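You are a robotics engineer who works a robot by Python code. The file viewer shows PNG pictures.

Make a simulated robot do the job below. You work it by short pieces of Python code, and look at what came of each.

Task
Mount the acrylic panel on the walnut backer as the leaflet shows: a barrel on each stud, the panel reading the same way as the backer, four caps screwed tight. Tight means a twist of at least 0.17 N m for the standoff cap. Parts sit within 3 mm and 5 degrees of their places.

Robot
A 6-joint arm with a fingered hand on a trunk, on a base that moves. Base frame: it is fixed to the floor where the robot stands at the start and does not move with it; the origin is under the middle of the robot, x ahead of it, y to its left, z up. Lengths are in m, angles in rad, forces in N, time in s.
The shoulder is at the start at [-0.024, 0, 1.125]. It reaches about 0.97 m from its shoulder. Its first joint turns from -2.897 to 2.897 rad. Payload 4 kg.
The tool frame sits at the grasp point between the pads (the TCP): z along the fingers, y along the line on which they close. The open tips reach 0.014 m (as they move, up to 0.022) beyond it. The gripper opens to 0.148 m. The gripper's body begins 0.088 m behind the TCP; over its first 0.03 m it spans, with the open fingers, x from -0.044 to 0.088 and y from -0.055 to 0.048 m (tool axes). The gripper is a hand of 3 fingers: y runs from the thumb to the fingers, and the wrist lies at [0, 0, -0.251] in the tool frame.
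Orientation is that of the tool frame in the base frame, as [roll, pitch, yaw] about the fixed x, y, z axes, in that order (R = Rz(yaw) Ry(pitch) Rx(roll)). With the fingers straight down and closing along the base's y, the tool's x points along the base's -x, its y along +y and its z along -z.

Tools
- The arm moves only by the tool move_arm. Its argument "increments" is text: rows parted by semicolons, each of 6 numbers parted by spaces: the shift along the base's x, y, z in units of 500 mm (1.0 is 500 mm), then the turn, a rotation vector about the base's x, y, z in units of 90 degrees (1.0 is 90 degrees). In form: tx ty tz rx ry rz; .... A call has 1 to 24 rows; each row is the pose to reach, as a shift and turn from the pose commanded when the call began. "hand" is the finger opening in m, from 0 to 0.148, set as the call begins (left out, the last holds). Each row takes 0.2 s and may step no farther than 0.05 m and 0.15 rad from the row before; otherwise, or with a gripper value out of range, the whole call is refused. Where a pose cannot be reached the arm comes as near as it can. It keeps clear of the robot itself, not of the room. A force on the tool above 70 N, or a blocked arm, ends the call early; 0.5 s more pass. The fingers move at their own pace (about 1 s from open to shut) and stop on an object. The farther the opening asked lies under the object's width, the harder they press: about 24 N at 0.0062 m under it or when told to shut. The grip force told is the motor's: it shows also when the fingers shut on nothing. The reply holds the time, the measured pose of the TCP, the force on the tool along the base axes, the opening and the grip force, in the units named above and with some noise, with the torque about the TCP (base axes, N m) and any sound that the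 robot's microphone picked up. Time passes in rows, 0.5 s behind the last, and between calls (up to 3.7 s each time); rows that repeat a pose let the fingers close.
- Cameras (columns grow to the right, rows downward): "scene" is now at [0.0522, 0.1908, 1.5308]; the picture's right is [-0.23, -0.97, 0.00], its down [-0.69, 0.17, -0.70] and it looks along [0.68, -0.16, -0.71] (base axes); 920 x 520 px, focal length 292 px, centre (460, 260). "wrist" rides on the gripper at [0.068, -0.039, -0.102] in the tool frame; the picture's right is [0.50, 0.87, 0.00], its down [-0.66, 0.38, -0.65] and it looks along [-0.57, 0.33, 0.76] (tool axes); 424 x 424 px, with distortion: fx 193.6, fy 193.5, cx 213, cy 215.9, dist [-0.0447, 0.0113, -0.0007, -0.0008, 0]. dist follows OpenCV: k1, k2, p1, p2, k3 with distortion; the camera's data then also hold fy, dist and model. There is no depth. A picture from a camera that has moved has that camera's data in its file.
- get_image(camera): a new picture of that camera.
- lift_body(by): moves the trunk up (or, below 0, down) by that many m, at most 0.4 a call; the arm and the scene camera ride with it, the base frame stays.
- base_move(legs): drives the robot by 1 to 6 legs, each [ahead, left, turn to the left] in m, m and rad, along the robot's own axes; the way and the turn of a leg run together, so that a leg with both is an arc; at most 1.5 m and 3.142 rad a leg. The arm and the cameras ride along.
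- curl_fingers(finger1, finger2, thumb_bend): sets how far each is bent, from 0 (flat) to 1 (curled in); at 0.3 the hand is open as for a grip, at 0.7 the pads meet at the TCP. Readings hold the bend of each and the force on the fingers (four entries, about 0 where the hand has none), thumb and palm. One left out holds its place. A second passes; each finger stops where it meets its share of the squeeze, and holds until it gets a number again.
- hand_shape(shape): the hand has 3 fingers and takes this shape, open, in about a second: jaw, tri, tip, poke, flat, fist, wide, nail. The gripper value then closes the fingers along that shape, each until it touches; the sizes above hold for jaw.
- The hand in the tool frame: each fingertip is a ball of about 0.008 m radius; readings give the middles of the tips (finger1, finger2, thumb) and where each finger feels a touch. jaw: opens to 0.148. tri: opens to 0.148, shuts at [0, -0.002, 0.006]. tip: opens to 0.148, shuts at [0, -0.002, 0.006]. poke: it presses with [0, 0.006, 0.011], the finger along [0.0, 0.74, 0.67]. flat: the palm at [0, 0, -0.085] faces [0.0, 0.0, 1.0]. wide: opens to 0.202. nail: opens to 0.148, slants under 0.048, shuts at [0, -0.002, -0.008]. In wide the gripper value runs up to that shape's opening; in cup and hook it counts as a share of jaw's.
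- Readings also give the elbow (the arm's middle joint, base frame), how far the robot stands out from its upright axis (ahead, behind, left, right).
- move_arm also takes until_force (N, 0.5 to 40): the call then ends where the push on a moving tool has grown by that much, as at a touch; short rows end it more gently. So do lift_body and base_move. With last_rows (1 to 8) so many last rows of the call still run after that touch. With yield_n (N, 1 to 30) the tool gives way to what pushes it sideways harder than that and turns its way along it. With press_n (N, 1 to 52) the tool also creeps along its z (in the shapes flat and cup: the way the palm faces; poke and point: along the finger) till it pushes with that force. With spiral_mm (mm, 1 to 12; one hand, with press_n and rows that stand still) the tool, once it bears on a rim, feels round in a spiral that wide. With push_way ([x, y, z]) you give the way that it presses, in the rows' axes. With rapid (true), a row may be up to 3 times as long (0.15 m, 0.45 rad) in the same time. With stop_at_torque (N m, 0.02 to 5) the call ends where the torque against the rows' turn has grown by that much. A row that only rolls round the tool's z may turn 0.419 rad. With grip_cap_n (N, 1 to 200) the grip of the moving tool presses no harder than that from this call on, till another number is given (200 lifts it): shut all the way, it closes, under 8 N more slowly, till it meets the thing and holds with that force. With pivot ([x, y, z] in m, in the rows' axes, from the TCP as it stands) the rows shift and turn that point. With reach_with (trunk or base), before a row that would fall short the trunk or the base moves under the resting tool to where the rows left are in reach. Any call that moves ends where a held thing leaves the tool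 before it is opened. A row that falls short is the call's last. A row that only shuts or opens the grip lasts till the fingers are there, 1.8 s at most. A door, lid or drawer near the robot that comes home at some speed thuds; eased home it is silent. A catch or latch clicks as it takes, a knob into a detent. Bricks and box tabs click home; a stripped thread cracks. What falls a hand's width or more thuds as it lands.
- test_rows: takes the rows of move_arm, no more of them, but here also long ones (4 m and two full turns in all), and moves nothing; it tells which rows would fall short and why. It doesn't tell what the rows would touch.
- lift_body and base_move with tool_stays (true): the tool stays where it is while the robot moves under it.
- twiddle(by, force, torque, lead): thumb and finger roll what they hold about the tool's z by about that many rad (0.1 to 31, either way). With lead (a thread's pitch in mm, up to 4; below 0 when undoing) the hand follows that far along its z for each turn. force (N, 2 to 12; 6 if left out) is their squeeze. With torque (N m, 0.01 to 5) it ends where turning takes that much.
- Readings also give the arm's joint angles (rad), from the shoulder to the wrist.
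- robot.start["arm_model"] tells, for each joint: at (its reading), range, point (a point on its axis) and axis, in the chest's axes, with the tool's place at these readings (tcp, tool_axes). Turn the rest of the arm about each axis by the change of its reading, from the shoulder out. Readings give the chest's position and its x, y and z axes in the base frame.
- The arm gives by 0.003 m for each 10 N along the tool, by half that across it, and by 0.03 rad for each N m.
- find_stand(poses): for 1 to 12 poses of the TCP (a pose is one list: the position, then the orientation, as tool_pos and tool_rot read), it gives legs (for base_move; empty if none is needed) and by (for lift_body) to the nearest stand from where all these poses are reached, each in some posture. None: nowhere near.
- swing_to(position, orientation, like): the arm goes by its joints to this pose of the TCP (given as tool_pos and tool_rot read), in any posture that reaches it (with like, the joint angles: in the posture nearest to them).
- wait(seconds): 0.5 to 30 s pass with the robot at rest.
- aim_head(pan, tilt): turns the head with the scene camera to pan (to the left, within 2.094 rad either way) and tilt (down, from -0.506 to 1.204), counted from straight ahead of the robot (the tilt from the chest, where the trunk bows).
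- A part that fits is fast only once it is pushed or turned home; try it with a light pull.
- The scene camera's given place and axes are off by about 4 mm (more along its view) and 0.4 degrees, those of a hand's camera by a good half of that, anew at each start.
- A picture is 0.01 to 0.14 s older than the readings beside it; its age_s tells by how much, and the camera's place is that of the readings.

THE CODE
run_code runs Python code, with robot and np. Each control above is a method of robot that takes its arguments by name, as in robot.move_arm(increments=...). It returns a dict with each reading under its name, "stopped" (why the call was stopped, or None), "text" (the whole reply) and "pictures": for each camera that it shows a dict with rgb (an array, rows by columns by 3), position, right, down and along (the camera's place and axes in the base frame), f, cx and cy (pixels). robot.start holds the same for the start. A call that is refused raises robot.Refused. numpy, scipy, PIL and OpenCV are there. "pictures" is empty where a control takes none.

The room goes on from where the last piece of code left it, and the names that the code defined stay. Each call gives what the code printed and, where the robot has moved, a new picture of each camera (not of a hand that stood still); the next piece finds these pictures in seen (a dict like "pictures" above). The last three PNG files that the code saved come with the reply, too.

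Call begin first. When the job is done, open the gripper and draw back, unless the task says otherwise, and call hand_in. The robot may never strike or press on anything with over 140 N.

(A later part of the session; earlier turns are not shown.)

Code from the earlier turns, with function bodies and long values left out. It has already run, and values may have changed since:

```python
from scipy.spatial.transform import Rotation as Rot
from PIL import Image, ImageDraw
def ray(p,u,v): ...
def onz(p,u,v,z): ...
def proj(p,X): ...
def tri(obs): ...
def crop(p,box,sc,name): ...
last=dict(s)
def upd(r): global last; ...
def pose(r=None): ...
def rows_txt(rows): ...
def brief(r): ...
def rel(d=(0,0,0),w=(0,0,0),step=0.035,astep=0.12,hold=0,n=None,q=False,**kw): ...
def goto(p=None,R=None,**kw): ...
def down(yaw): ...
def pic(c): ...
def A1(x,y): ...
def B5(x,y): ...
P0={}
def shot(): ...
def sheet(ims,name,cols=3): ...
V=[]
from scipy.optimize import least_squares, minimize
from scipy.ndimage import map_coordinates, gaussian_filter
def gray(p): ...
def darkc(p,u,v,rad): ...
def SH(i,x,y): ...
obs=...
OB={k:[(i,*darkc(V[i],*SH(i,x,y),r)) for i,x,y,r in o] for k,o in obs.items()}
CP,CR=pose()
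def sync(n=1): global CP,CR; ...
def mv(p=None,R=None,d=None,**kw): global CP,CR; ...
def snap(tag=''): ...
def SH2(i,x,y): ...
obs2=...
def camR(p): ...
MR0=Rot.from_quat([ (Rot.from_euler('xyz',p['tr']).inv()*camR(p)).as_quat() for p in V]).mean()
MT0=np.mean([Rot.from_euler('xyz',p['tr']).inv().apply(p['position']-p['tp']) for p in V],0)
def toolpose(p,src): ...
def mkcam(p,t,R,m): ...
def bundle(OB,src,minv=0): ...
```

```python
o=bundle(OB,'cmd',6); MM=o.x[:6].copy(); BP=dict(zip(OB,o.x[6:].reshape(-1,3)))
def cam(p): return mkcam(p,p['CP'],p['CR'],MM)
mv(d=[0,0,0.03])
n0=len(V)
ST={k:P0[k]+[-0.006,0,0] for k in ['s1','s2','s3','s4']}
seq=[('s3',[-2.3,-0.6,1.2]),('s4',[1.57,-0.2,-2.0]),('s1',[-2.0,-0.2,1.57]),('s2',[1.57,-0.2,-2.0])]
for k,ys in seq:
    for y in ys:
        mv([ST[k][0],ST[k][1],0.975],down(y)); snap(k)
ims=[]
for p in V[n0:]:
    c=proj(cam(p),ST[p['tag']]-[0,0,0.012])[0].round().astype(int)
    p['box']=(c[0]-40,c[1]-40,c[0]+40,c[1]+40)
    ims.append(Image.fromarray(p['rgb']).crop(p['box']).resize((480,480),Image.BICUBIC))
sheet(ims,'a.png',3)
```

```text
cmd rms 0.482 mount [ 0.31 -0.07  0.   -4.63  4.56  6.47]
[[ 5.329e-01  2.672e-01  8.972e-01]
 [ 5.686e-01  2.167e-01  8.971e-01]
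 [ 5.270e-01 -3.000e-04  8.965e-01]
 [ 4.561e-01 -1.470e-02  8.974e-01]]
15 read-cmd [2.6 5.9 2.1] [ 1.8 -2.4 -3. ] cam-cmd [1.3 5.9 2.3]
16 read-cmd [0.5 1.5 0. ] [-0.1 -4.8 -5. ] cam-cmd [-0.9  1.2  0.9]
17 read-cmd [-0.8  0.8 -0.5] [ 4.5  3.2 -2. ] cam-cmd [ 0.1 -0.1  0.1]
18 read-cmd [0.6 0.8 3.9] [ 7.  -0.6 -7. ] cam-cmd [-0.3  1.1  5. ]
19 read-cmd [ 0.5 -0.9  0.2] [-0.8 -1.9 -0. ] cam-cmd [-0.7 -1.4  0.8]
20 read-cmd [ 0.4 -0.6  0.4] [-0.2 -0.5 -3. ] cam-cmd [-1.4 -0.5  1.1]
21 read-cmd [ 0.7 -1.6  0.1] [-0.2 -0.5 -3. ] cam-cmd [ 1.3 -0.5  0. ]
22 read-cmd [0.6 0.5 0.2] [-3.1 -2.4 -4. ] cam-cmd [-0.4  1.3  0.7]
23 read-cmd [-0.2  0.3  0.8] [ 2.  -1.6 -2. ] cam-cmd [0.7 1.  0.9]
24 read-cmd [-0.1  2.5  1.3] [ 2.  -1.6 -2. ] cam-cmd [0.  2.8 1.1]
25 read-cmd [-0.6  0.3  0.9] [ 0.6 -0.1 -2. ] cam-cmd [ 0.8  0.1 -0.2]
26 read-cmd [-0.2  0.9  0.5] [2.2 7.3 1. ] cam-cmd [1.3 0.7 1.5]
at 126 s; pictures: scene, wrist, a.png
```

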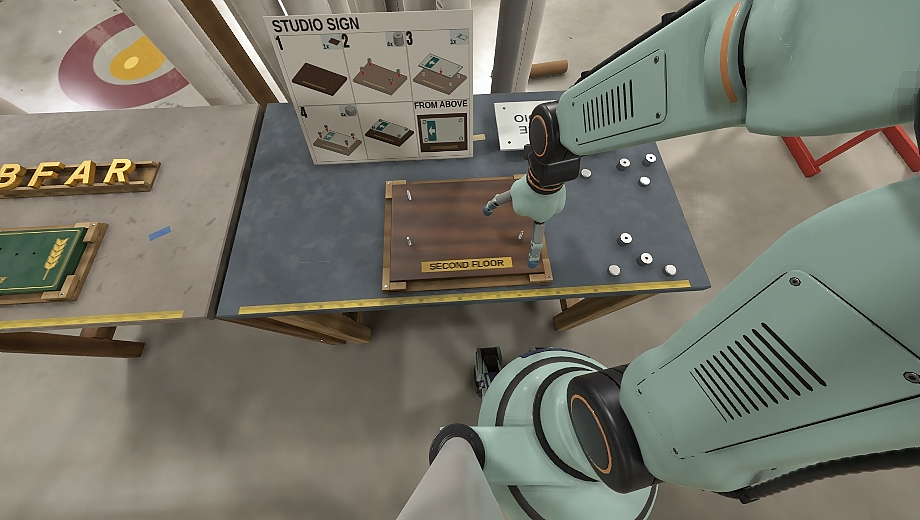

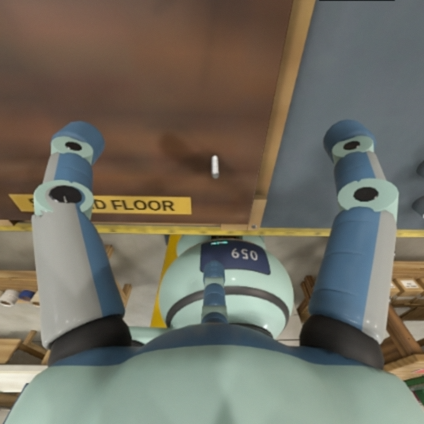

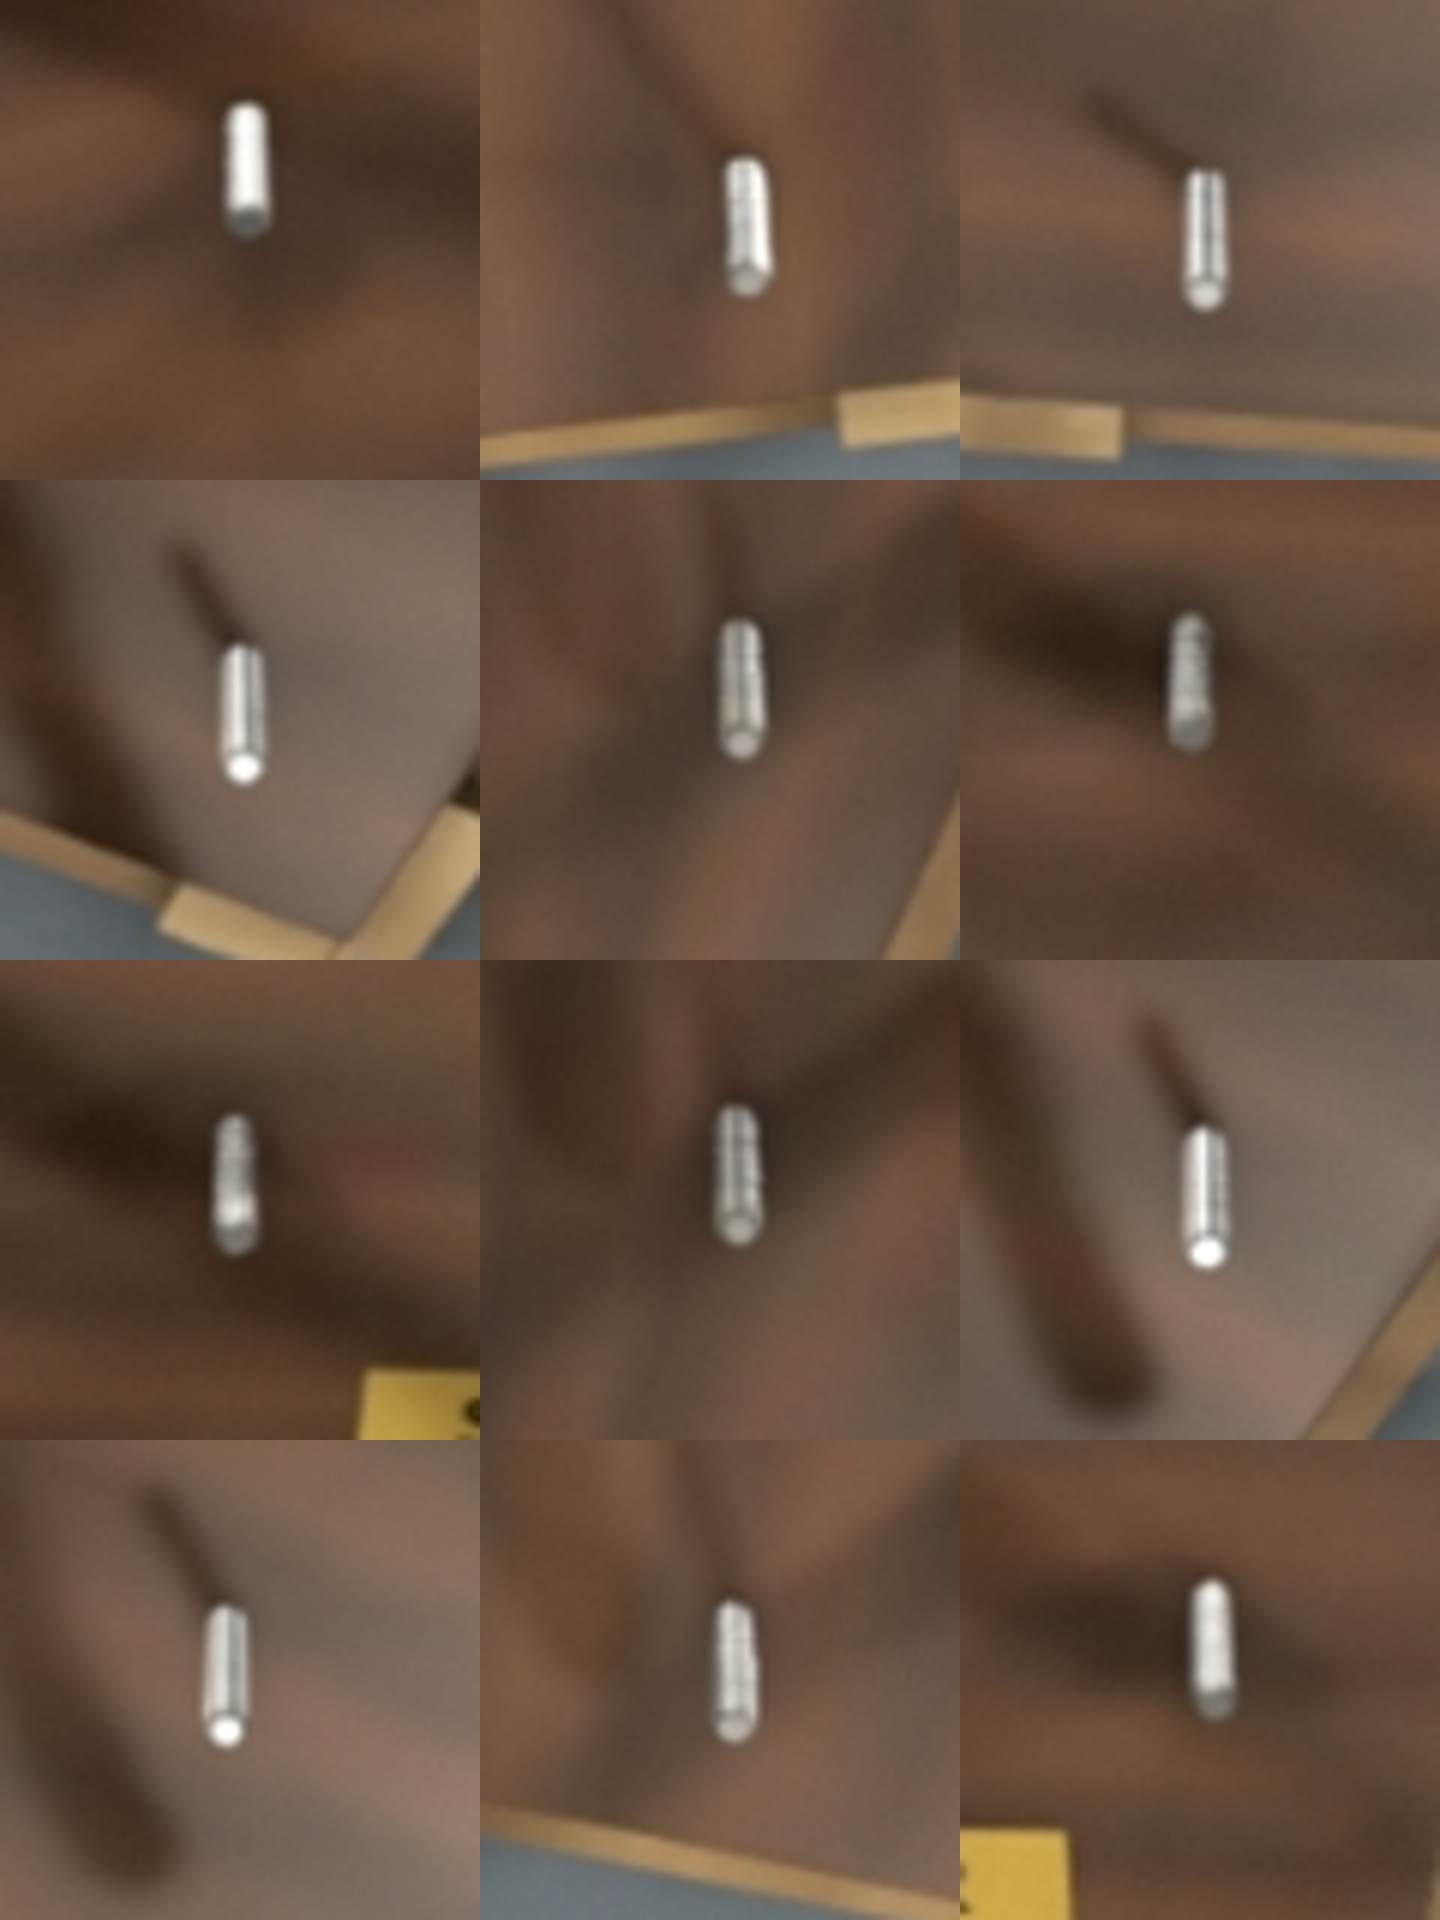

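```python
tipsxy=[(248,221),(749,280),(1206,294),(244,767),(742,743),(1191,734),(235,1238),(739,1228),(1207,1251),(226,1730),(735,1726),(1216,1704)]
feet=[(246,118),(744,172),(1206,184),(243,659),(740,634),(1191,629),(235,1130),(737,1120),(1205,1141),(228,1620),(734,1616),(1212,1595)]
def fromsheet(p,j,x,y,sc=6,cols=3,w=480): return (p['box'][0]+(x-(j%cols)*w+0.5)/sc-0.5, p['box'][1]+(y-(j//cols)*w+0.5)/sc-0.5)
SO={};FO={}
for j,p in enumerate(V[n0:n0+12]):
    SO.setdefault(p['tag'],[]).append((n0+j,*fromsheet(p,j,*tipsxy[j])));FO.setdefault(p['tag'],[]).append((n0+j,*fromsheet(p,j,*feet[j])))
def cam2(p):
    t,R=toolpose(p,'avg'); off=np.array([0.0002,0.0008,0.0006])
    t=t-off
    if np.linalg.norm(t-p['CP'])>0.0022: return mkcam(p,t,p['CR'],MM)
    return mkcam(p,(t+p['CP']*2)/3,p['CR'],MM)
for k in SO:
    X,e=tri([(cam2(V[i]),u,v) for i,u,v in SO[k]]);print(k,X.round(4),e);ST[k]=X
    X,e=tri([(cam2(V[i]),u,v) for i,u,v in FO[k]]);print('  foot',X.round(4),e)
for a,b in [('s1','s2'),('s4','s3'),('s2','s3'),('s1','s4'),('s1','s3'),('s2','s4')]: d=ST[a]-ST[b];print(a,b,np.linalg.norm(d[:2]).round(4),np.arctan2(d[1],d[0]).round(4))
```

```text
s3 [0.8256 0.1    0.9378] [[-0.8, -0.3], [-1.1, -0.2], [-1.0, 0.6]]
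  foot [0.8257 0.1    0.9039] [[-0.7, -0.2], [-1.0, -0.4], [-1.1, 0.6]]
s4 [1.0746 0.1156 0.9376] [[-0.3, -0.4], [0.2, 0.3], [-0.6, 0.1]]
  foot [1.0747 0.1156 0.9036] [[-0.2, -0.2], [-0.2, 0.4], [-0.6, -0.2]]
s1 [1.0679 0.2353 0.9377] [[-0.6, -0.6], [-0.7, 0.6], [0.0, 0.1]]
  foot [1.0679 0.2353 0.9036] [[-0.5, -0.7], [-0.8, 0.5], [0.1, 0.2]]
s2 [0.8183 0.2196 0.9372] [[-0.3, -0.2], [-0.3, 0.4], [-0.8, -0.2]]
  foot [0.8184 0.2194 0.9027] [[-0.3, -0.0], [-0.4, 0.3], [-0.6, -0.2]]
s1 s2 0.2501 0.0628
s4 s3 0.2495 0.0623
s2 s3 0.1198 1.6324
s1 s4 0.1199 1.6268
s1 s3 0.2775 0.5092
s2 s4 0.2766 2.7562
at 126 s; pictures: none, as the robot has not moved
```

```python
SC=np.mean([ST[k] for k in ST],0); SA=0.0618
def rz(a): return Rot.from_euler('z',a)
STF={k:SC+rz(SA).apply([sx*0.125,sy*0.06,0]) for k,(sx,sy) in dict(s1=(1,1),s2=(-1,1),s3=(-1,-1),s4=(1,-1)).items()}
for k in ST: print(k,STF[k].round(4),((STF[k]-ST[k])*1000).round(1))
upd(robot.hand_shape(shape='tri'))
YW=0.5
mv([*BP['b2'][:2],0.975],down(YW),hand=0.05)
mv([*BP['b2'][:2],0.925],hold=3)
p=snap('b2'); print(last['fingertips'],last['finger_gap'])
def mark(p,pts,name='a.png',box=(112,60,312,260),sc=5,circ=None,c=None):
    c=c or cam(p); im=Image.fromarray(p['rgb']).crop(box); im=im.resize((int(im.width*sc),int(im.height*sc)),Image.BICUBIC); d=ImageDraw.Draw(im)
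    def T(X): return (proj(c,X)-box[:2]+0.5)*sc-0.5
    for X in pts:
        u,v=T(X)[0]; d.line([u-6,v,u+6,v],fill='red'); d.line([u,v-6,u,v+6],fill='red')
    for X,r in (circ or []):
        a=np.linspace(0,2*np.pi,48,endpoint=False)
        for u,v in T(np.array(X)+r*np.stack([np.cos(a),np.sin(a),0*a],1)): d.ellipse([u-1,v-1,u+1,v+1],fill='lime')
    if name: im.save(name)
    return im
mark(p,[BP['b2']],circ=[(BP['b2'],0.0135),(BP['b2']-[0,0,0.02],0.0135),(BP['b2'],0.0035)])
```

```text
s1 [1.0677 0.2352 0.9376] [-0.2 -0.1 -0.1]
s2 [0.8181 0.2198 0.9376] [-0.1  0.2  0.4]
s3 [0.8256 0.1    0.9376] [-0.1 -0.  -0.3]
s4 [1.0751 0.1155 0.9376] [ 0.5 -0.1 -0. ]
27 read-cmd [-0.1  1.7  3. ] [1.4 0.8 1. ] cam-cmd [1.  1.8 3.3]
[[0.0284, 0.0165, 0.0053], [-0.0292, 0.016, 0.0064], [0.0004, -0.0328, 0.006]] 0.0498
at 133 s; pictures: scene, wrist, a.png
```

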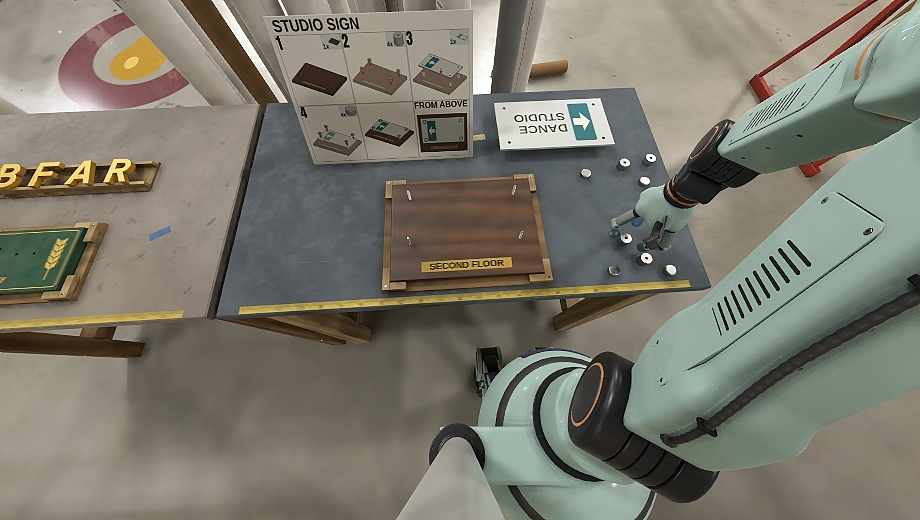

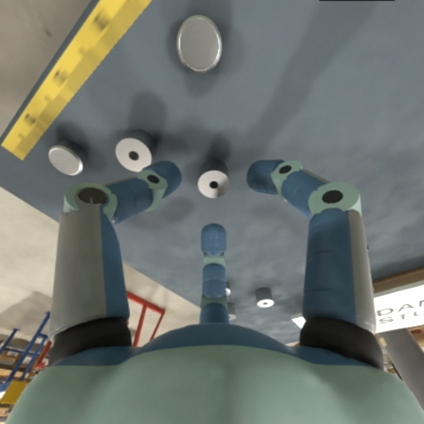

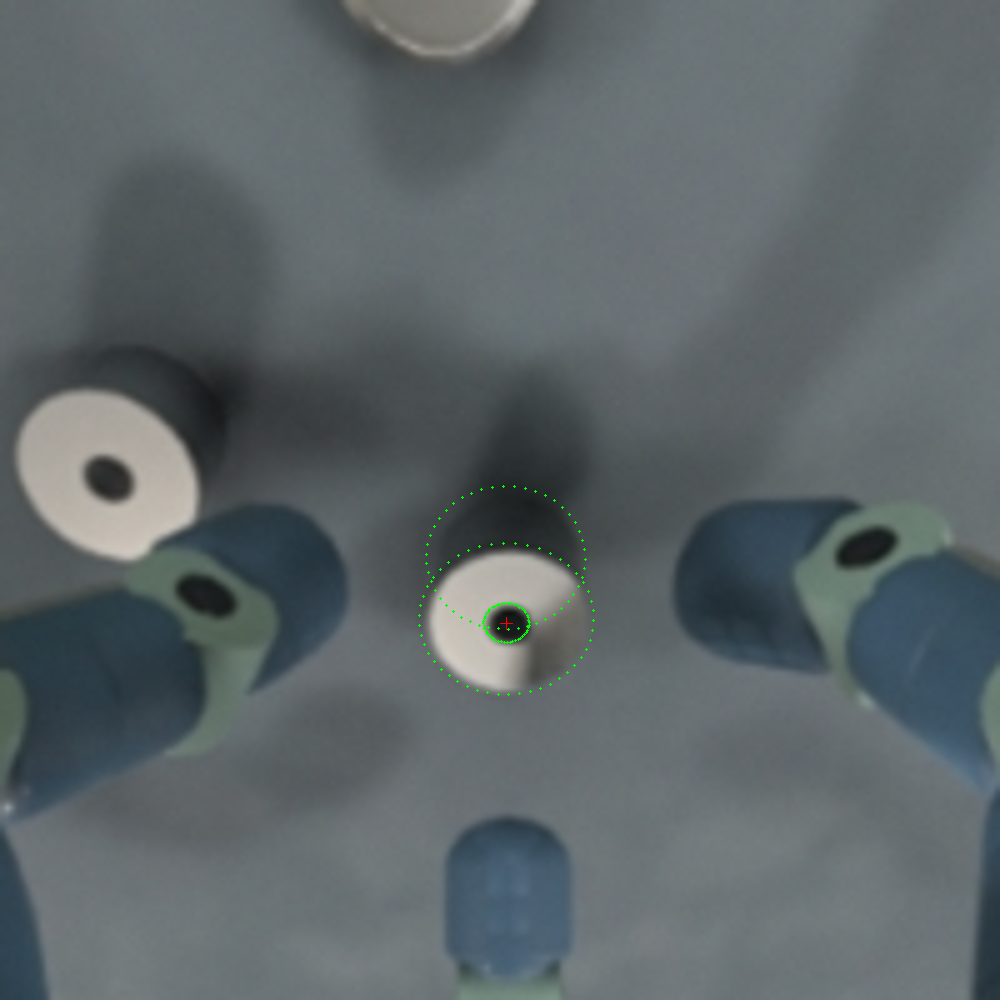

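```python
mv(d=[0,0,0.015])
upd(robot.hand_shape(shape='jaw'))
mv(d=[0,0,0],hand=0.042,hold=3)
r=mv([*BP['b2'][:2],0.896],step=0.01,until_force=4,hold=2); brief(r)
p=snap('b2'); print(last['fingertips'],last['finger_gap'])
mark(p,[BP['b2']],circ=[(BP['b2'],0.0125),(BP['b2']-[0,0,0.02],0.0125),(BP['b2'],0.0035)])
```

```text
{'t': 139.7, 'tool_pos': [0.5697, 0.2175, 0.8964], 'tool_rot': [-3.14, 0.0, 0.501], 'wrist_force': [-0.6, 0.3, -0.1], 'wrist_torque': [-0.02, -0.02, -0.02], 'finger_gap': 0.0415, 'gripper_force': 0.0, 'stopped': None}
   ['mean force: [0.33, 0.15, -0.02]', "joints allow a turn about the tool's z of: [4.014, -1.92]"]
28 read-cmd [1.1 0.9 0.4] [1.4 0.8 1. ] cam-cmd [0.3 0.6 2. ]
[[0.0247, 0.0135, 0.0058], [-0.0249, 0.015, 0.0051], [-0.0004, -0.0282, 0.0063]] 0.0415
at 140 s; pictures: scene, wrist, a.png
```

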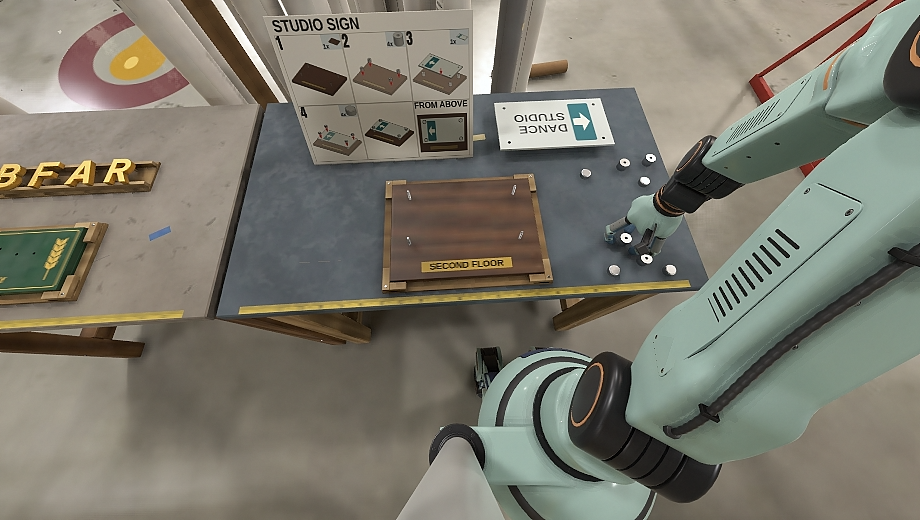

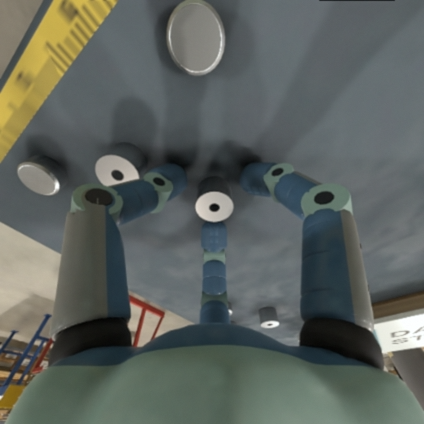

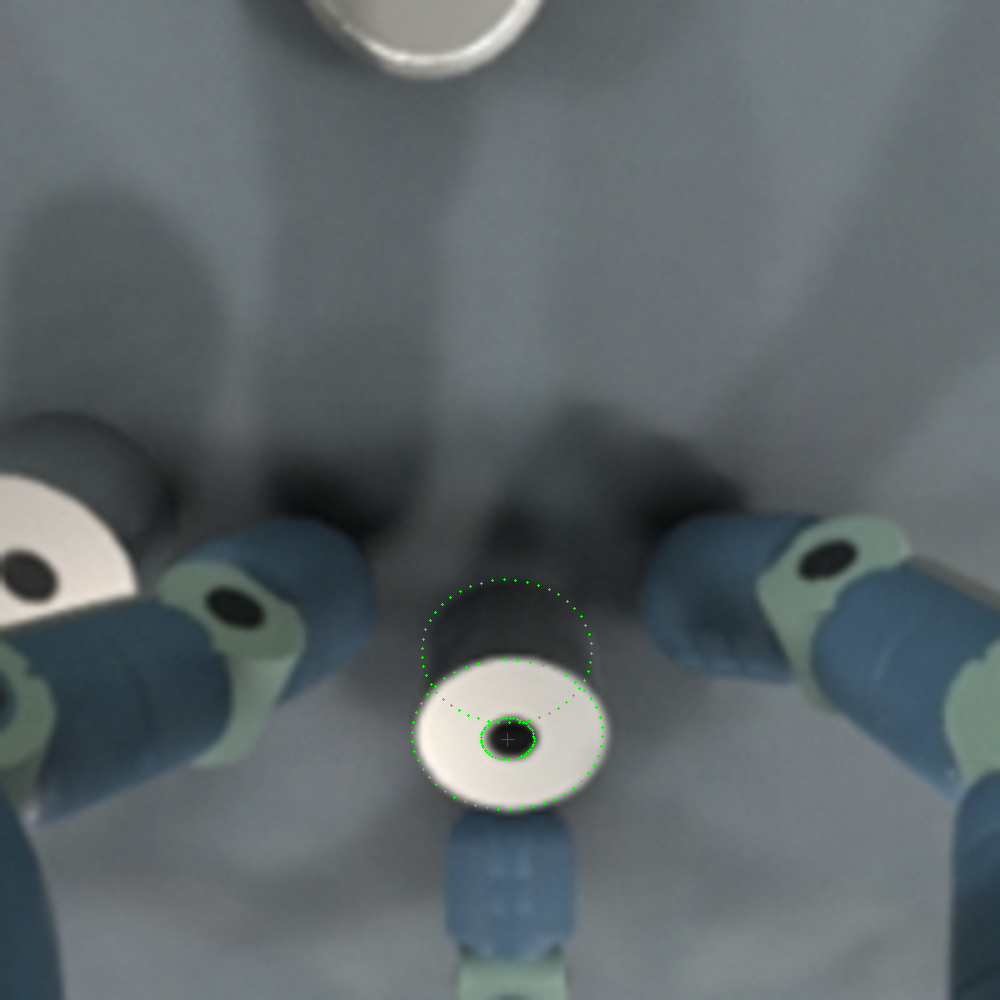

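```python
def circfit(p,c,X0,r,axis=(0,0,1),bright=True,arc=None,win=3.0,free_r=False):
    """fit xy of a horizontal circle at height X0[2] to image edges"""
    g=gaussian_filter(gray(p),0.6); X=np.array(X0,float); a=np.linspace(0,2*np.pi,72,endpoint=False)
    U=np.stack([np.cos(a),np.sin(a),0*a],1)
    for it in range(3):
        P=proj(c,X+r*U);N=proj(c,X+(r+0.0005)*U)-P;N/=np.linalg.norm(N,axis=1)[:,None]
        ts=np.arange(-win,win+.01,0.1); Q=P[:,None,:]+ts[None,:,None]*N[:,None,:]
        val=map_coordinates(g,[Q[...,1],Q[...,0]],order=3); dv=np.gradient(val,axis=1)*(-1 if bright else 1)
        if bright is None: dv=np.abs(dv)
        k=dv.argmax(1);w=dv.max(1);E=Q[np.arange(72),k]; ok=(w>0.3*np.median(w))&(k>0)&(k<len(ts)-1)
        Wp=np.array([onz(c,u,v,X[2]) for u,v in E[ok]])[:,:2]
        o=least_squares(lambda x:np.linalg.norm(Wp-x[:2],axis=1)-(x[2]),[X[0],X[1],r],loss='cauchy',f_scale=0.0002)
        X[:2]=o.x[:2]; rr=o.x[2]
        if free_r: r=rr
    return X,rr,np.median(np.abs(o.fun))
print(circfit(p,cam(p),BP['b2'],0.0125))
r=mv(d=[0,0,0],hand=0.0,grip_cap_n=12,hold=4); print(r['text'])
p=snap('grip'); print(circfit(p,cam(p),BP['b2'],0.0125))
mv(d=[0,0,0.03],step=0.008); mv(d=[0,0,0.045])
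p=snap('lift'); X,rr,e=circfit(p,cam(p),CP+[0,0,0.001],0.0125); print(X-CP,rr,e)
mark(p,[X],circ=[(X,0.0125),(X-[0,0,0.02],0.0125),(X,0.0035)])
```

```text
(array([0.56912911, 0.21666566, 0.89707367]), np.float64(0.01251044223352656), np.float64(1.28093462034495e-05))
t: 141.9
tool_pos: [0.5696, 0.2176, 0.8962]
tool_rot: [-3.14, 0.0, 0.501]
wrist_force: [0.2, 0.0, 0.2]
mean force: [0.04, -0.23, 0.11]
wrist_torque: [0.0, 0.0, 0.02]
finger_gap: 0.0201
gripper_force: 12.1
shape: jaw
bend: [0.65, 0.65, 0.64]
finger forces: [10.7, 10.7, 0.1, 0.0, 10.8, 0.1]
fingertips: [[0.0155, 0.0092, 0.006], [-0.0156, 0.0088, 0.0068], [0.0003, -0.0163, 0.005]]
touch: [[0.0101, 0.0059, 0.0057], [-0.0107, 0.0058, 0.0056], [0.0, -0.0119, 0.0054]]
joint angles: [0.494, 0.351, 0.0, 2.224, 0.138, 0.454, -1.114]
elbow: [0.6726, 0.3732, 1.4416]
joints allow a turn about the tool's z of: [4.014, -1.92]
trunk travel left (down, up): [-0.275, 0.042]
robot x, y, heading: [0.7518, 0.5385, -1.565]
stands out: [0.378, 0.278, 0.335, 0.26]
chest position: [0.7494, 0.5893, 1.1294]
chest axes: [[-0.0009, -0.9912, -0.1322], [1.0, -0.0009, 0.0], [-0.0001, -0.1322, 0.9912]]
head pan, tilt: [-0.002, 1.201]
29 read-cmd [1.  0.9 0.2] [1.4 0.8 1. ] cam-cmd [0.3 0.6 1.8]
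(array([0.56868905, 0.21639354, 0.89707367]), np.float64(0.012519647753342697), np.float64(5.071508326277667e-05))
30 read-cmd [0.4 1.8 1.2] [1.4 0.8 1. ] cam-cmd [1.  0.6 1.6]
[ 9.51482383e-05 -4.54736099e-04  1.00000000e-03] 0.01248726700025013 7.362899993544787e-05
at 145 s; pictures: scene, wrist, a.png
```

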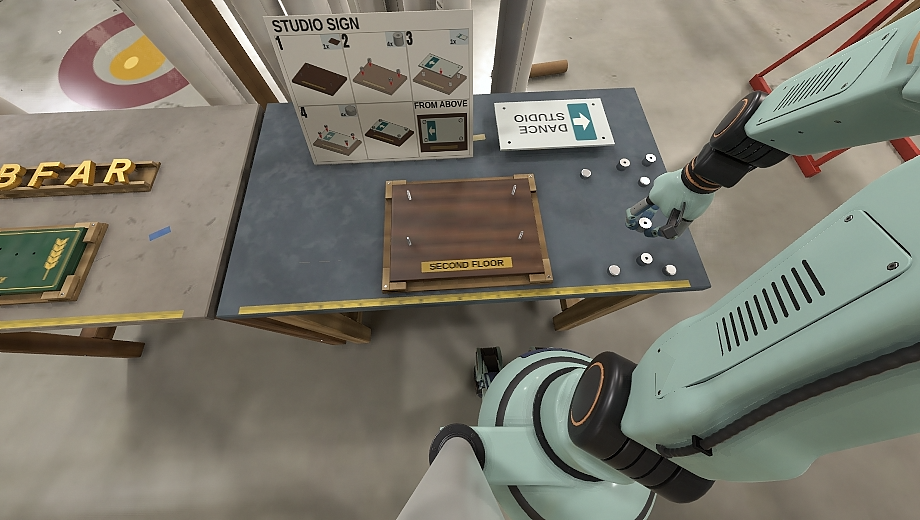

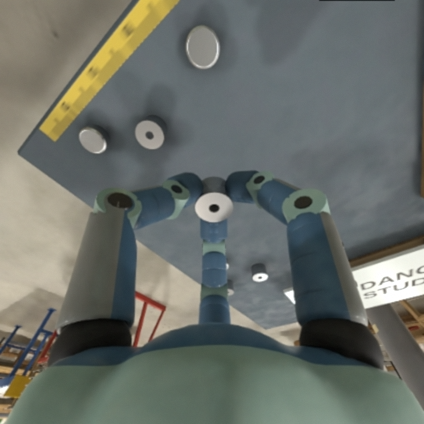

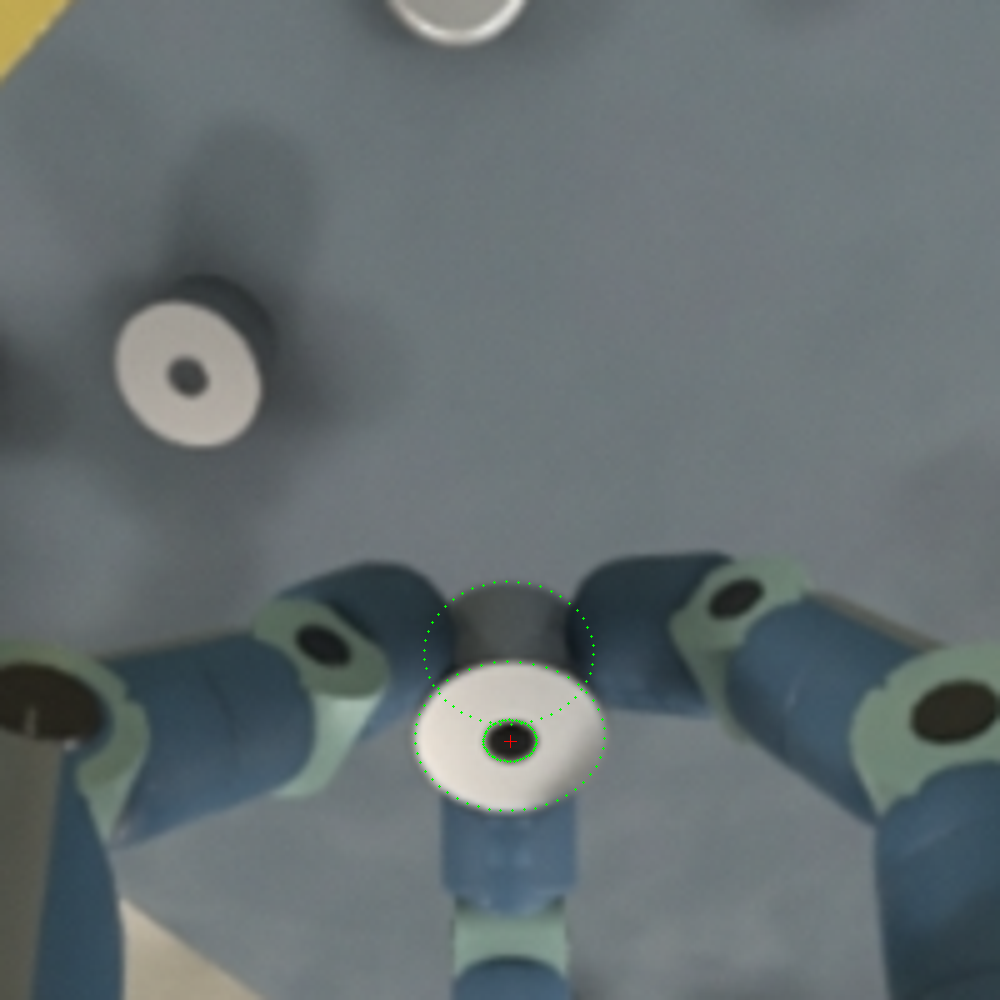

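```python
OFF=X-CP
ZF=0.9035
def settle(t=1.5): return upd(robot.wait(seconds=t))
mv([CP[0],CP[1],0.985])
k='s4'
mv([STF[k][0]-OFF[0],STF[k][1]-OFF[1],0.985]); settle()
p1=snap(k)
mv([CP[0],CP[1],0.962],step=0.01); settle()
p=snap(k)
def showstud(p,k,name=None):
    F=np.r_[STF[k][:2],ZF]
    return mark(p,[],box=(172,130,252,230),sc=8,circ=[(F,0.003),(STF[k],0.003)],name=name)
sheet([showstud(p1,k),showstud(p,k)],'a.png',2)
```

```text
31 read-cmd [ 1.1  0.1 -2.1] [ 1.5 -6.  -0. ] cam-cmd [ 0.3 -1.5 -1.6]
32 read-cmd [0.6 1.1 1.1] [ 3.4 -5.   0. ] cam-cmd [ 0.8 -0.3  2. ]
at 154 s; pictures: scene, wrist, a.png
```

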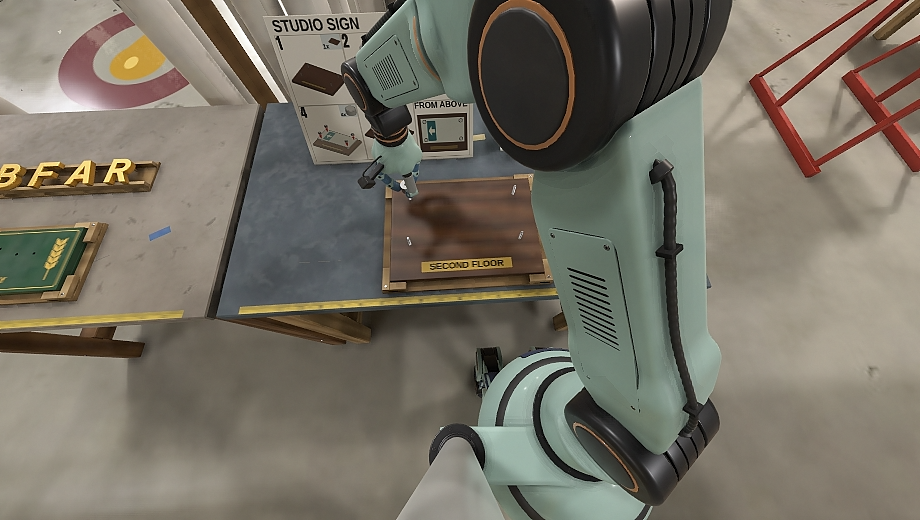

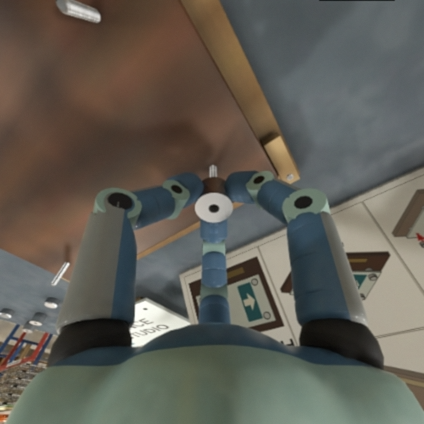

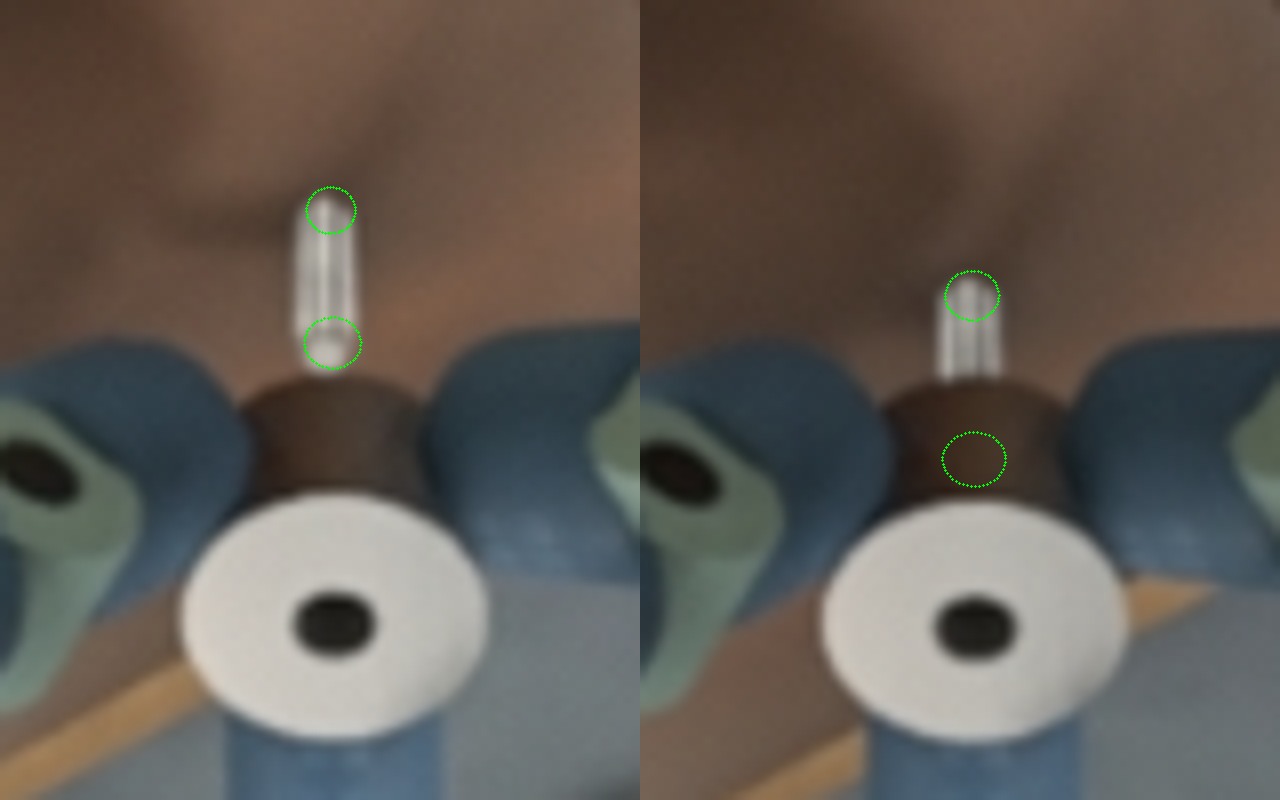

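```python
def studfoot(p,k,c=None):
    c=c or cam(p); F=np.r_[STF[k][:2],ZF]; u0,v0=proj(c,F)[0]
    g=p['rgb'].astype(float)[...,2]
    us=np.arange(u0-7,u0+7.01,0.1)
    prof=np.mean([map_coordinates(g,[np.full_like(us,v),us],order=1) for v in np.arange(v0+1,v0+6,0.5)],0)
    bg=(prof[:10].mean()+prof[-10:].mean())/2; th=bg+0.4*(np.median(np.sort(prof)[-50:])-bg); idx=np.where(prof>th)[0]
    u=(us[idx[0]]+us[idx[-1]])/2
    vs=np.arange(v0-8,v0+5,0.1)
    prof=np.mean([map_coordinates(g,[vs,np.full_like(vs,uu)],order=1) for uu in np.arange(u-1.5,u+1.6,0.5)],0)
    bg=prof[:15].mean(); th=bg+0.45*(prof[-30:].mean()-bg); v=vs[np.argmax(prof>th)]
    E=onz(c,u,v,ZF); dr=E[:2]-c['position'][:2]; dr/=np.linalg.norm(dr)
    return E[:2]+dr*0.0027
for q in (p1,p):
    X,rr,e=circfit(q,cam(q),q['CP']+[0,0,0.001],0.0125); print(((X-q['CP'])*1000).round(2),rr, ((studfoot(q,k)-q['CP'][:2])*1000).round(2))
print([((studfoot(q,q['tag'])-STF[q['tag']][:2])*1000).round(1).tolist() for q in V[15:27]])
err=studfoot(p,k)-X[:2]; print(err*1000)
mv(d=[err[0],err[1],0],hold=1)
r=mv(d=[0,0,-0.012],step=0.002,until_force=3); brief(r)
```

```text
[ 0.03 -0.19  1.  ] 0.012621749656152582 [-1.29 -1.32]
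[-0.16 -0.59  1.  ] 0.012546688949927822 [-0.68 -0.99]
[[-2.3, -3.6], [-1.1, -1.6], [1.4, -0.2], [-0.6, 0.6], [-0.5, 0.3], [-0.5, 1.6], [-0.4, 2.0], [0.4, -1.0], [0.5, -0.5], [0.5, -1.1], [0.3, -0.9], [-0.4, 0.0]]
[-0.52248377 -0.40191048]
{'t': 156.1, 'tool_pos': [1.075, 0.1162, 0.9499], 'tool_rot': [-3.141, -0.006, 0.5], 'wrist_force': [0.0, 0.3, -0.9], 'wrist_torque': [-0.01, -0.02, -0.01], 'finger_gap': 0.0203, 'gripper_force': 11.6, 'stopped': None}
   ['touch: [[0.0097, 0.0061, 0.0064], [-0.0102, 0.0056, 0.0057], [0.0, -0.0124, 0.0045]]', "joints allow a turn about the tool's z of: [2.793, -3.142]"]
at 156 s; pictures: scene, wrist
```

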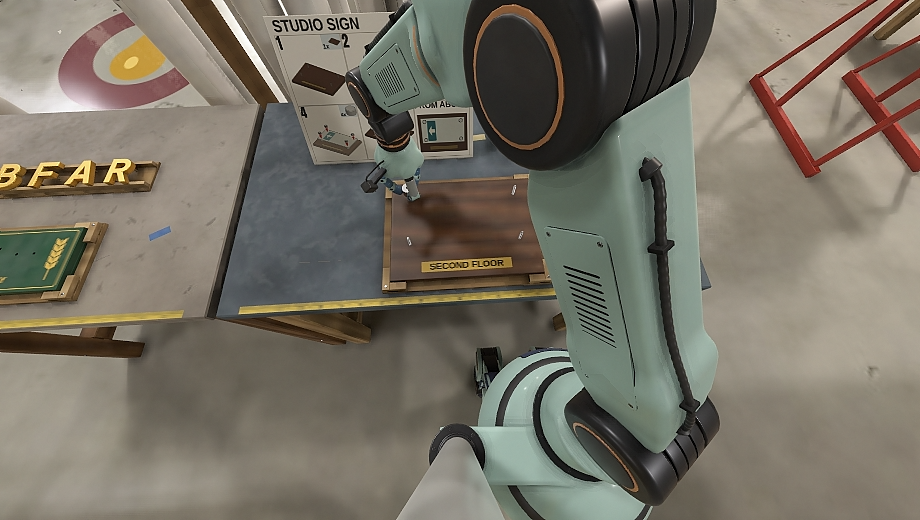

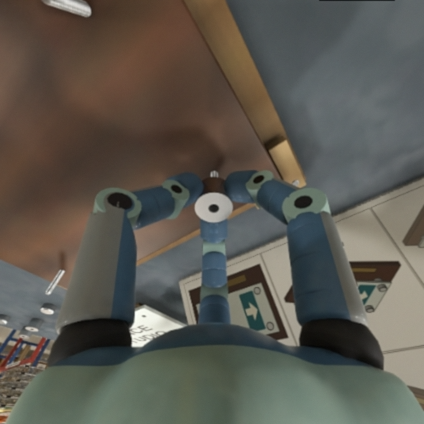

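```python
r=mv([CP[0],CP[1],0.9228],step=0.003,until_force=4,hold=2); brief(r)
r=mv(d=[0,0,0],hand=0.042,hold=3)
mv(d=[0,0,0.05],step=0.015)
p=snap(k)
T=np.r_[STF[k][:2],ZF+0.02]
mark(p,[],box=(162,110,262,210),sc=8,circ=[(T,0.0125),(T-[0,0,0.02],0.0125),(STF[k],0.003)])
```

```text
{'t': 158.7, 'tool_pos': [1.0753, 0.1172, 0.9234], 'tool_rot': [3.14, -0.006, 0.5], 'wrist_force': [2.8, -0.2, 0.8], 'wrist_torque': [-0.03, 0.01, 0.02], 'finger_gap': 0.0205, 'gripper_force': 12.0, 'stopped': None}
   ['mean force: [2.18, -0.77, -0.14]', 'touch: [[0.0089, 0.0056, 0.0061], [-0.0106, 0.0057, 0.0066], [0.0004, -0.0116, 0.0052]]', "joints allow a turn about the tool's z of: [2.793, -3.142]"]
33 read-cmd [-0.1  1.1  0. ] [ 3.4 -5.   0. ] cam-cmd [-0.3  0.9  1.4]
at 162 s; pictures: scene, wrist, a.png
```

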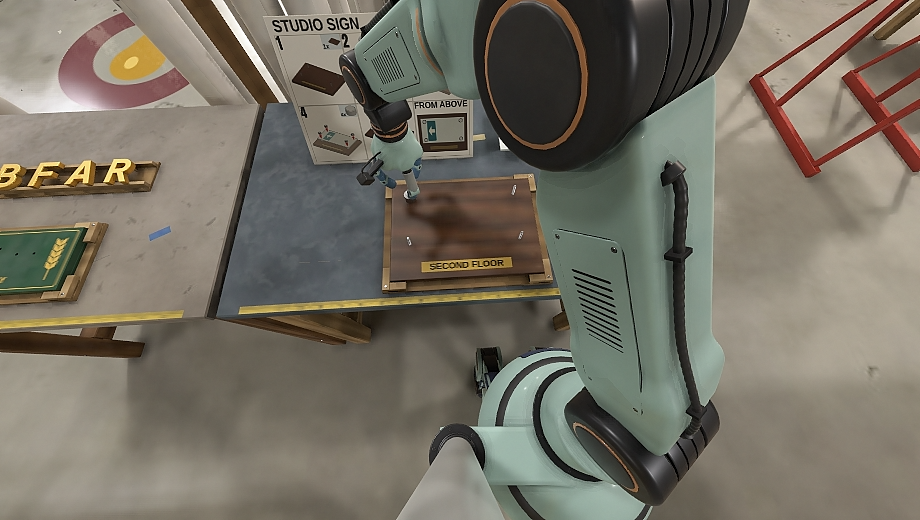

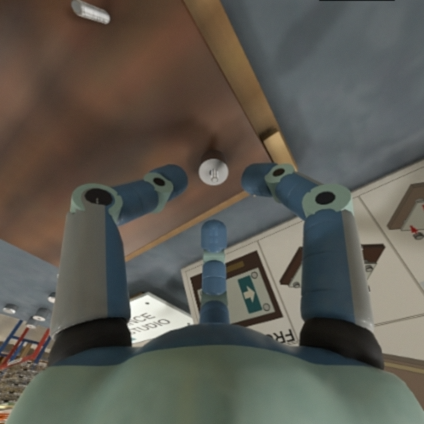

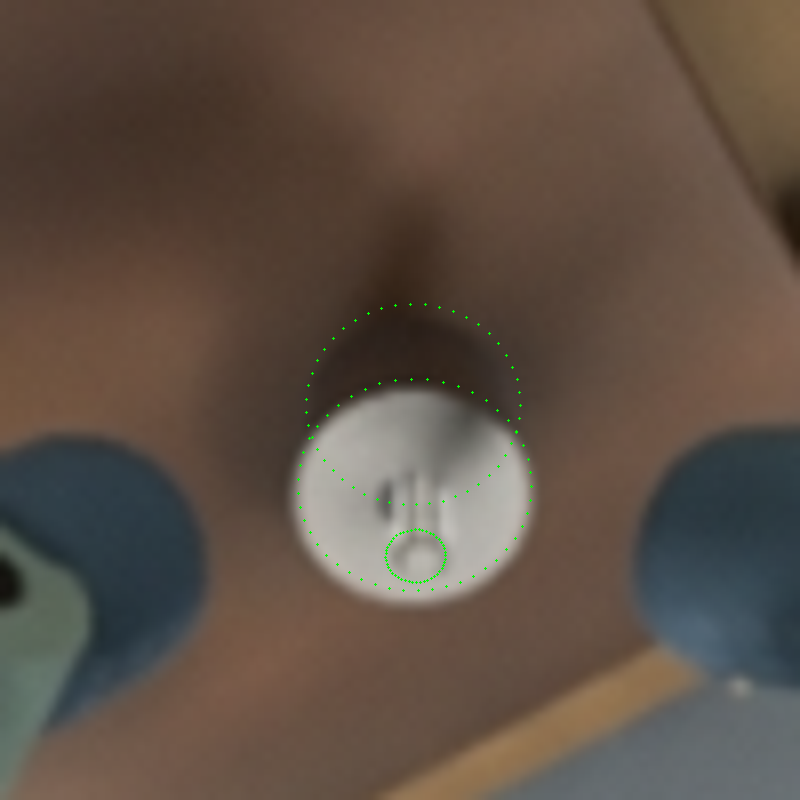

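```python
def pick_barrel(b):
    global OFF
    mv([CP[0],CP[1],0.98],hand=0.042)
    mv([*BP[b][:2],0.98],down(YW)); mv([*BP[b][:2],0.925]); settle(1.5)
    p=snap(b); X,rr,e=circfit(p,cam(p),BP[b],0.0125,win=4); print('barrel',((X-BP[b])*1000).round(1),round(rr,5),e)
    assert abs(rr-0.0125)<0.0006 and e<0.0002
    r=mv([X[0],X[1],0.896],step=0.008,until_force=4,hold=2)
    assert not r['stopped']
    r=mv(d=[0,0,0],hand=0.0,grip_cap_n=12,hold=4); print('gap',r['finger_gap'],r['finger forces'])
    mv(d=[0,0,0.03],step=0.008); mv([CP[0],CP[1],0.985])
    p=snap('lift'); X,rr,e=circfit(p,cam(p),CP+[0,0,0.001],0.0125); OFF=X-CP; print('in hand',(OFF*1000).round(2),rr,e)
def hover_barrel(k):
    mv([STF[k][0]-OFF[0],STF[k][1]-OFF[1],0.985]); settle(1.0)
    mv([CP[0],CP[1],0.962],step=0.01); settle()
    p=snap(k); X,rr,e=circfit(p,cam(p),CP+[0,0,0.001],0.0125)
    err=studfoot(p,k)-X[:2]; print('err',err*1000)
    showstud(p,k,'a.png'); return err
def lower_barrel(k,err):
    mv(d=[err[0],err[1],0],hold=1)
    r=mv(d=[0,0,-0.012],step=0.002,until_force=3); brief(r)
    if r['stopped']: return False
    r=mv([CP[0],CP[1],0.9228],step=0.003,until_force=4,hold=2); brief(r)
    if r['stopped'] and CP[2]>0.927: return False
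    mv(d=[0,0,0],hand=0.042,hold=3)
    mv(d=[0,0,0.05],step=0.015)
    p=snap(k); T=np.r_[STF[k][:2],ZF+0.02]
    mark(p,[],box=(162,110,262,210),sc=8,circ=[(T,0.0125),(T-[0,0,0.02],0.0125),(STF[k],0.003)],name='b.png')
    return True
pick_barrel('b1'); err=hover_barrel('s1')
```

```text
34 read-cmd [2.  0.3 2.3] [ 0.4 -2.  -0. ] cam-cmd [ 2.2 -0.3  1.2]
barrel [-1.   0.6  0. ] 0.01243 4.919075199295159e-05
gap 0.0201 [11.0, 11.5, 0.0, 0.0, 9.1, 0.1]
35 read-cmd [-0.3  2.4  2.7] [ 0.4 -2.  -0. ] cam-cmd [-1.6  1.1  2.6]
in hand [ 0.16 -1.38  1.  ] 0.012409186795400028 8.097486205827648e-05
36 read-cmd [ 1.3 -0.   1.3] [-0.9 -1.6 -2. ] cam-cmd [1.7 0.2 1.6]
err [-0.19919967  0.64923815]
at 184 s; pictures: scene, wrist, a.png
```

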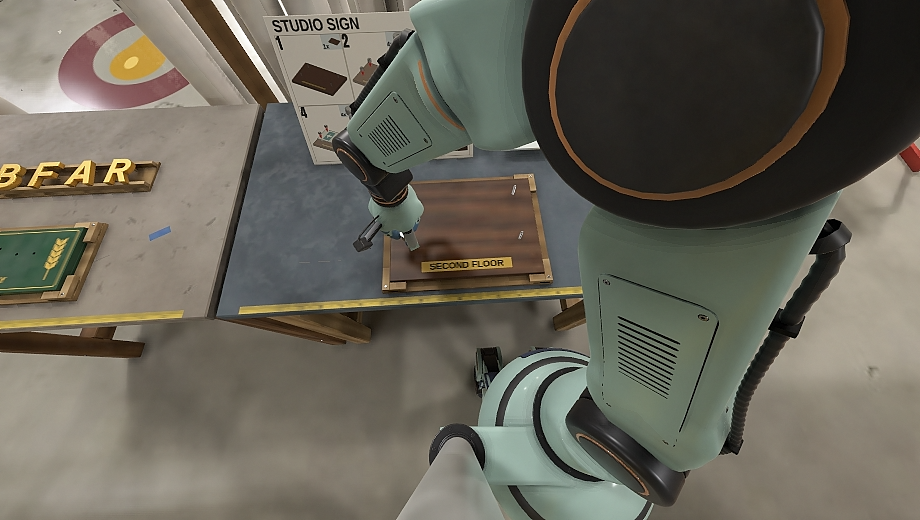

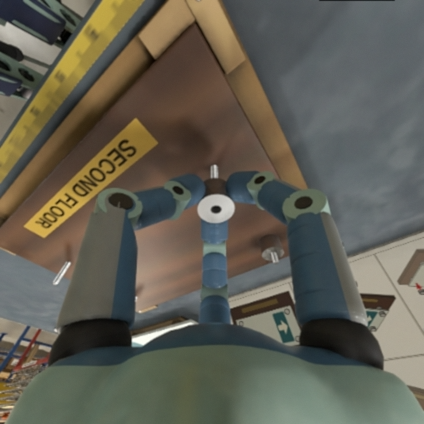

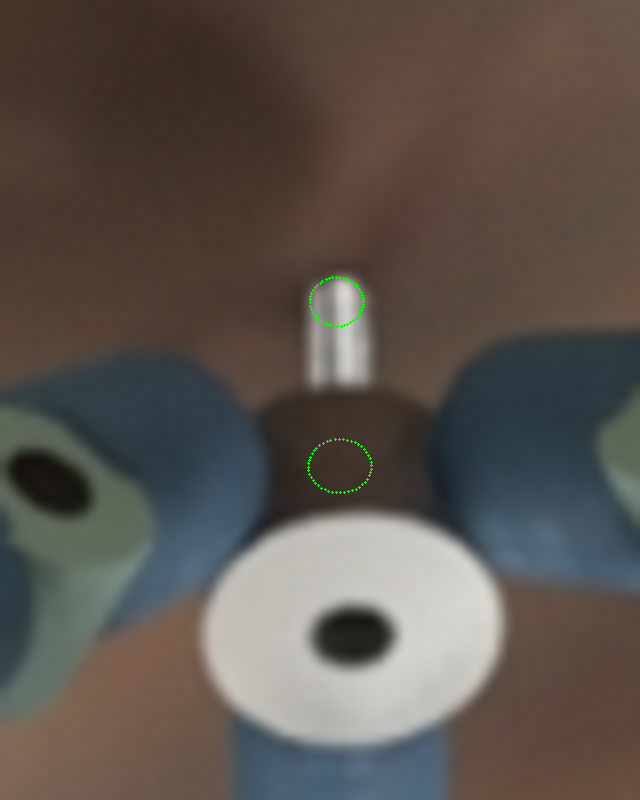

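```python
ok=lower_barrel('s1',err*0.6); print(ok)
```

```text
{'t': 185.8, 'tool_pos': [1.068, 0.237, 0.9503], 'tool_rot': [3.14, 0.0, 0.498], 'wrist_force': [-0.4, 0.9, -1.0], 'wrist_torque': [0.0, 0.02, 0.0], 'finger_gap': 0.0208, 'gripper_force': 11.8, 'stopped': None}
   ['touch: [[0.0103, 0.0073, 0.0061], [-0.0113, 0.008, 0.0059], [-0.0007, -0.0113, 0.0052]]', "joints allow a turn about the tool's z of: [2.618, -3.316]"]
{'t': 188.4, 'tool_pos': [1.0671, 0.2388, 0.9236], 'tool_rot': [3.138, -0.001, 0.498], 'wrist_force': [-0.9, 0.8, 2.1], 'wrist_torque': [-0.02, -0.01, 0.0], 'finger_gap': 0.0208, 'gripper_force': 11.9, 'stopped': None}
   ['mean force: [-1.06, 0.7, 2.62]', 'touch: [[0.0112, 0.0061, 0.0058], [-0.0111, 0.0078, 0.0069], [-0.0012, -0.0104, 0.0051]]', "joints allow a turn about the tool's z of: [2.618, -3.316]"]
37 read-cmd [ 1.2 -0.5  0.3] [-0.9 -1.6 -2. ] cam-cmd [1.4 0.6 1.3]
True
at 192 s; pictures: scene, wrist, b.png
```

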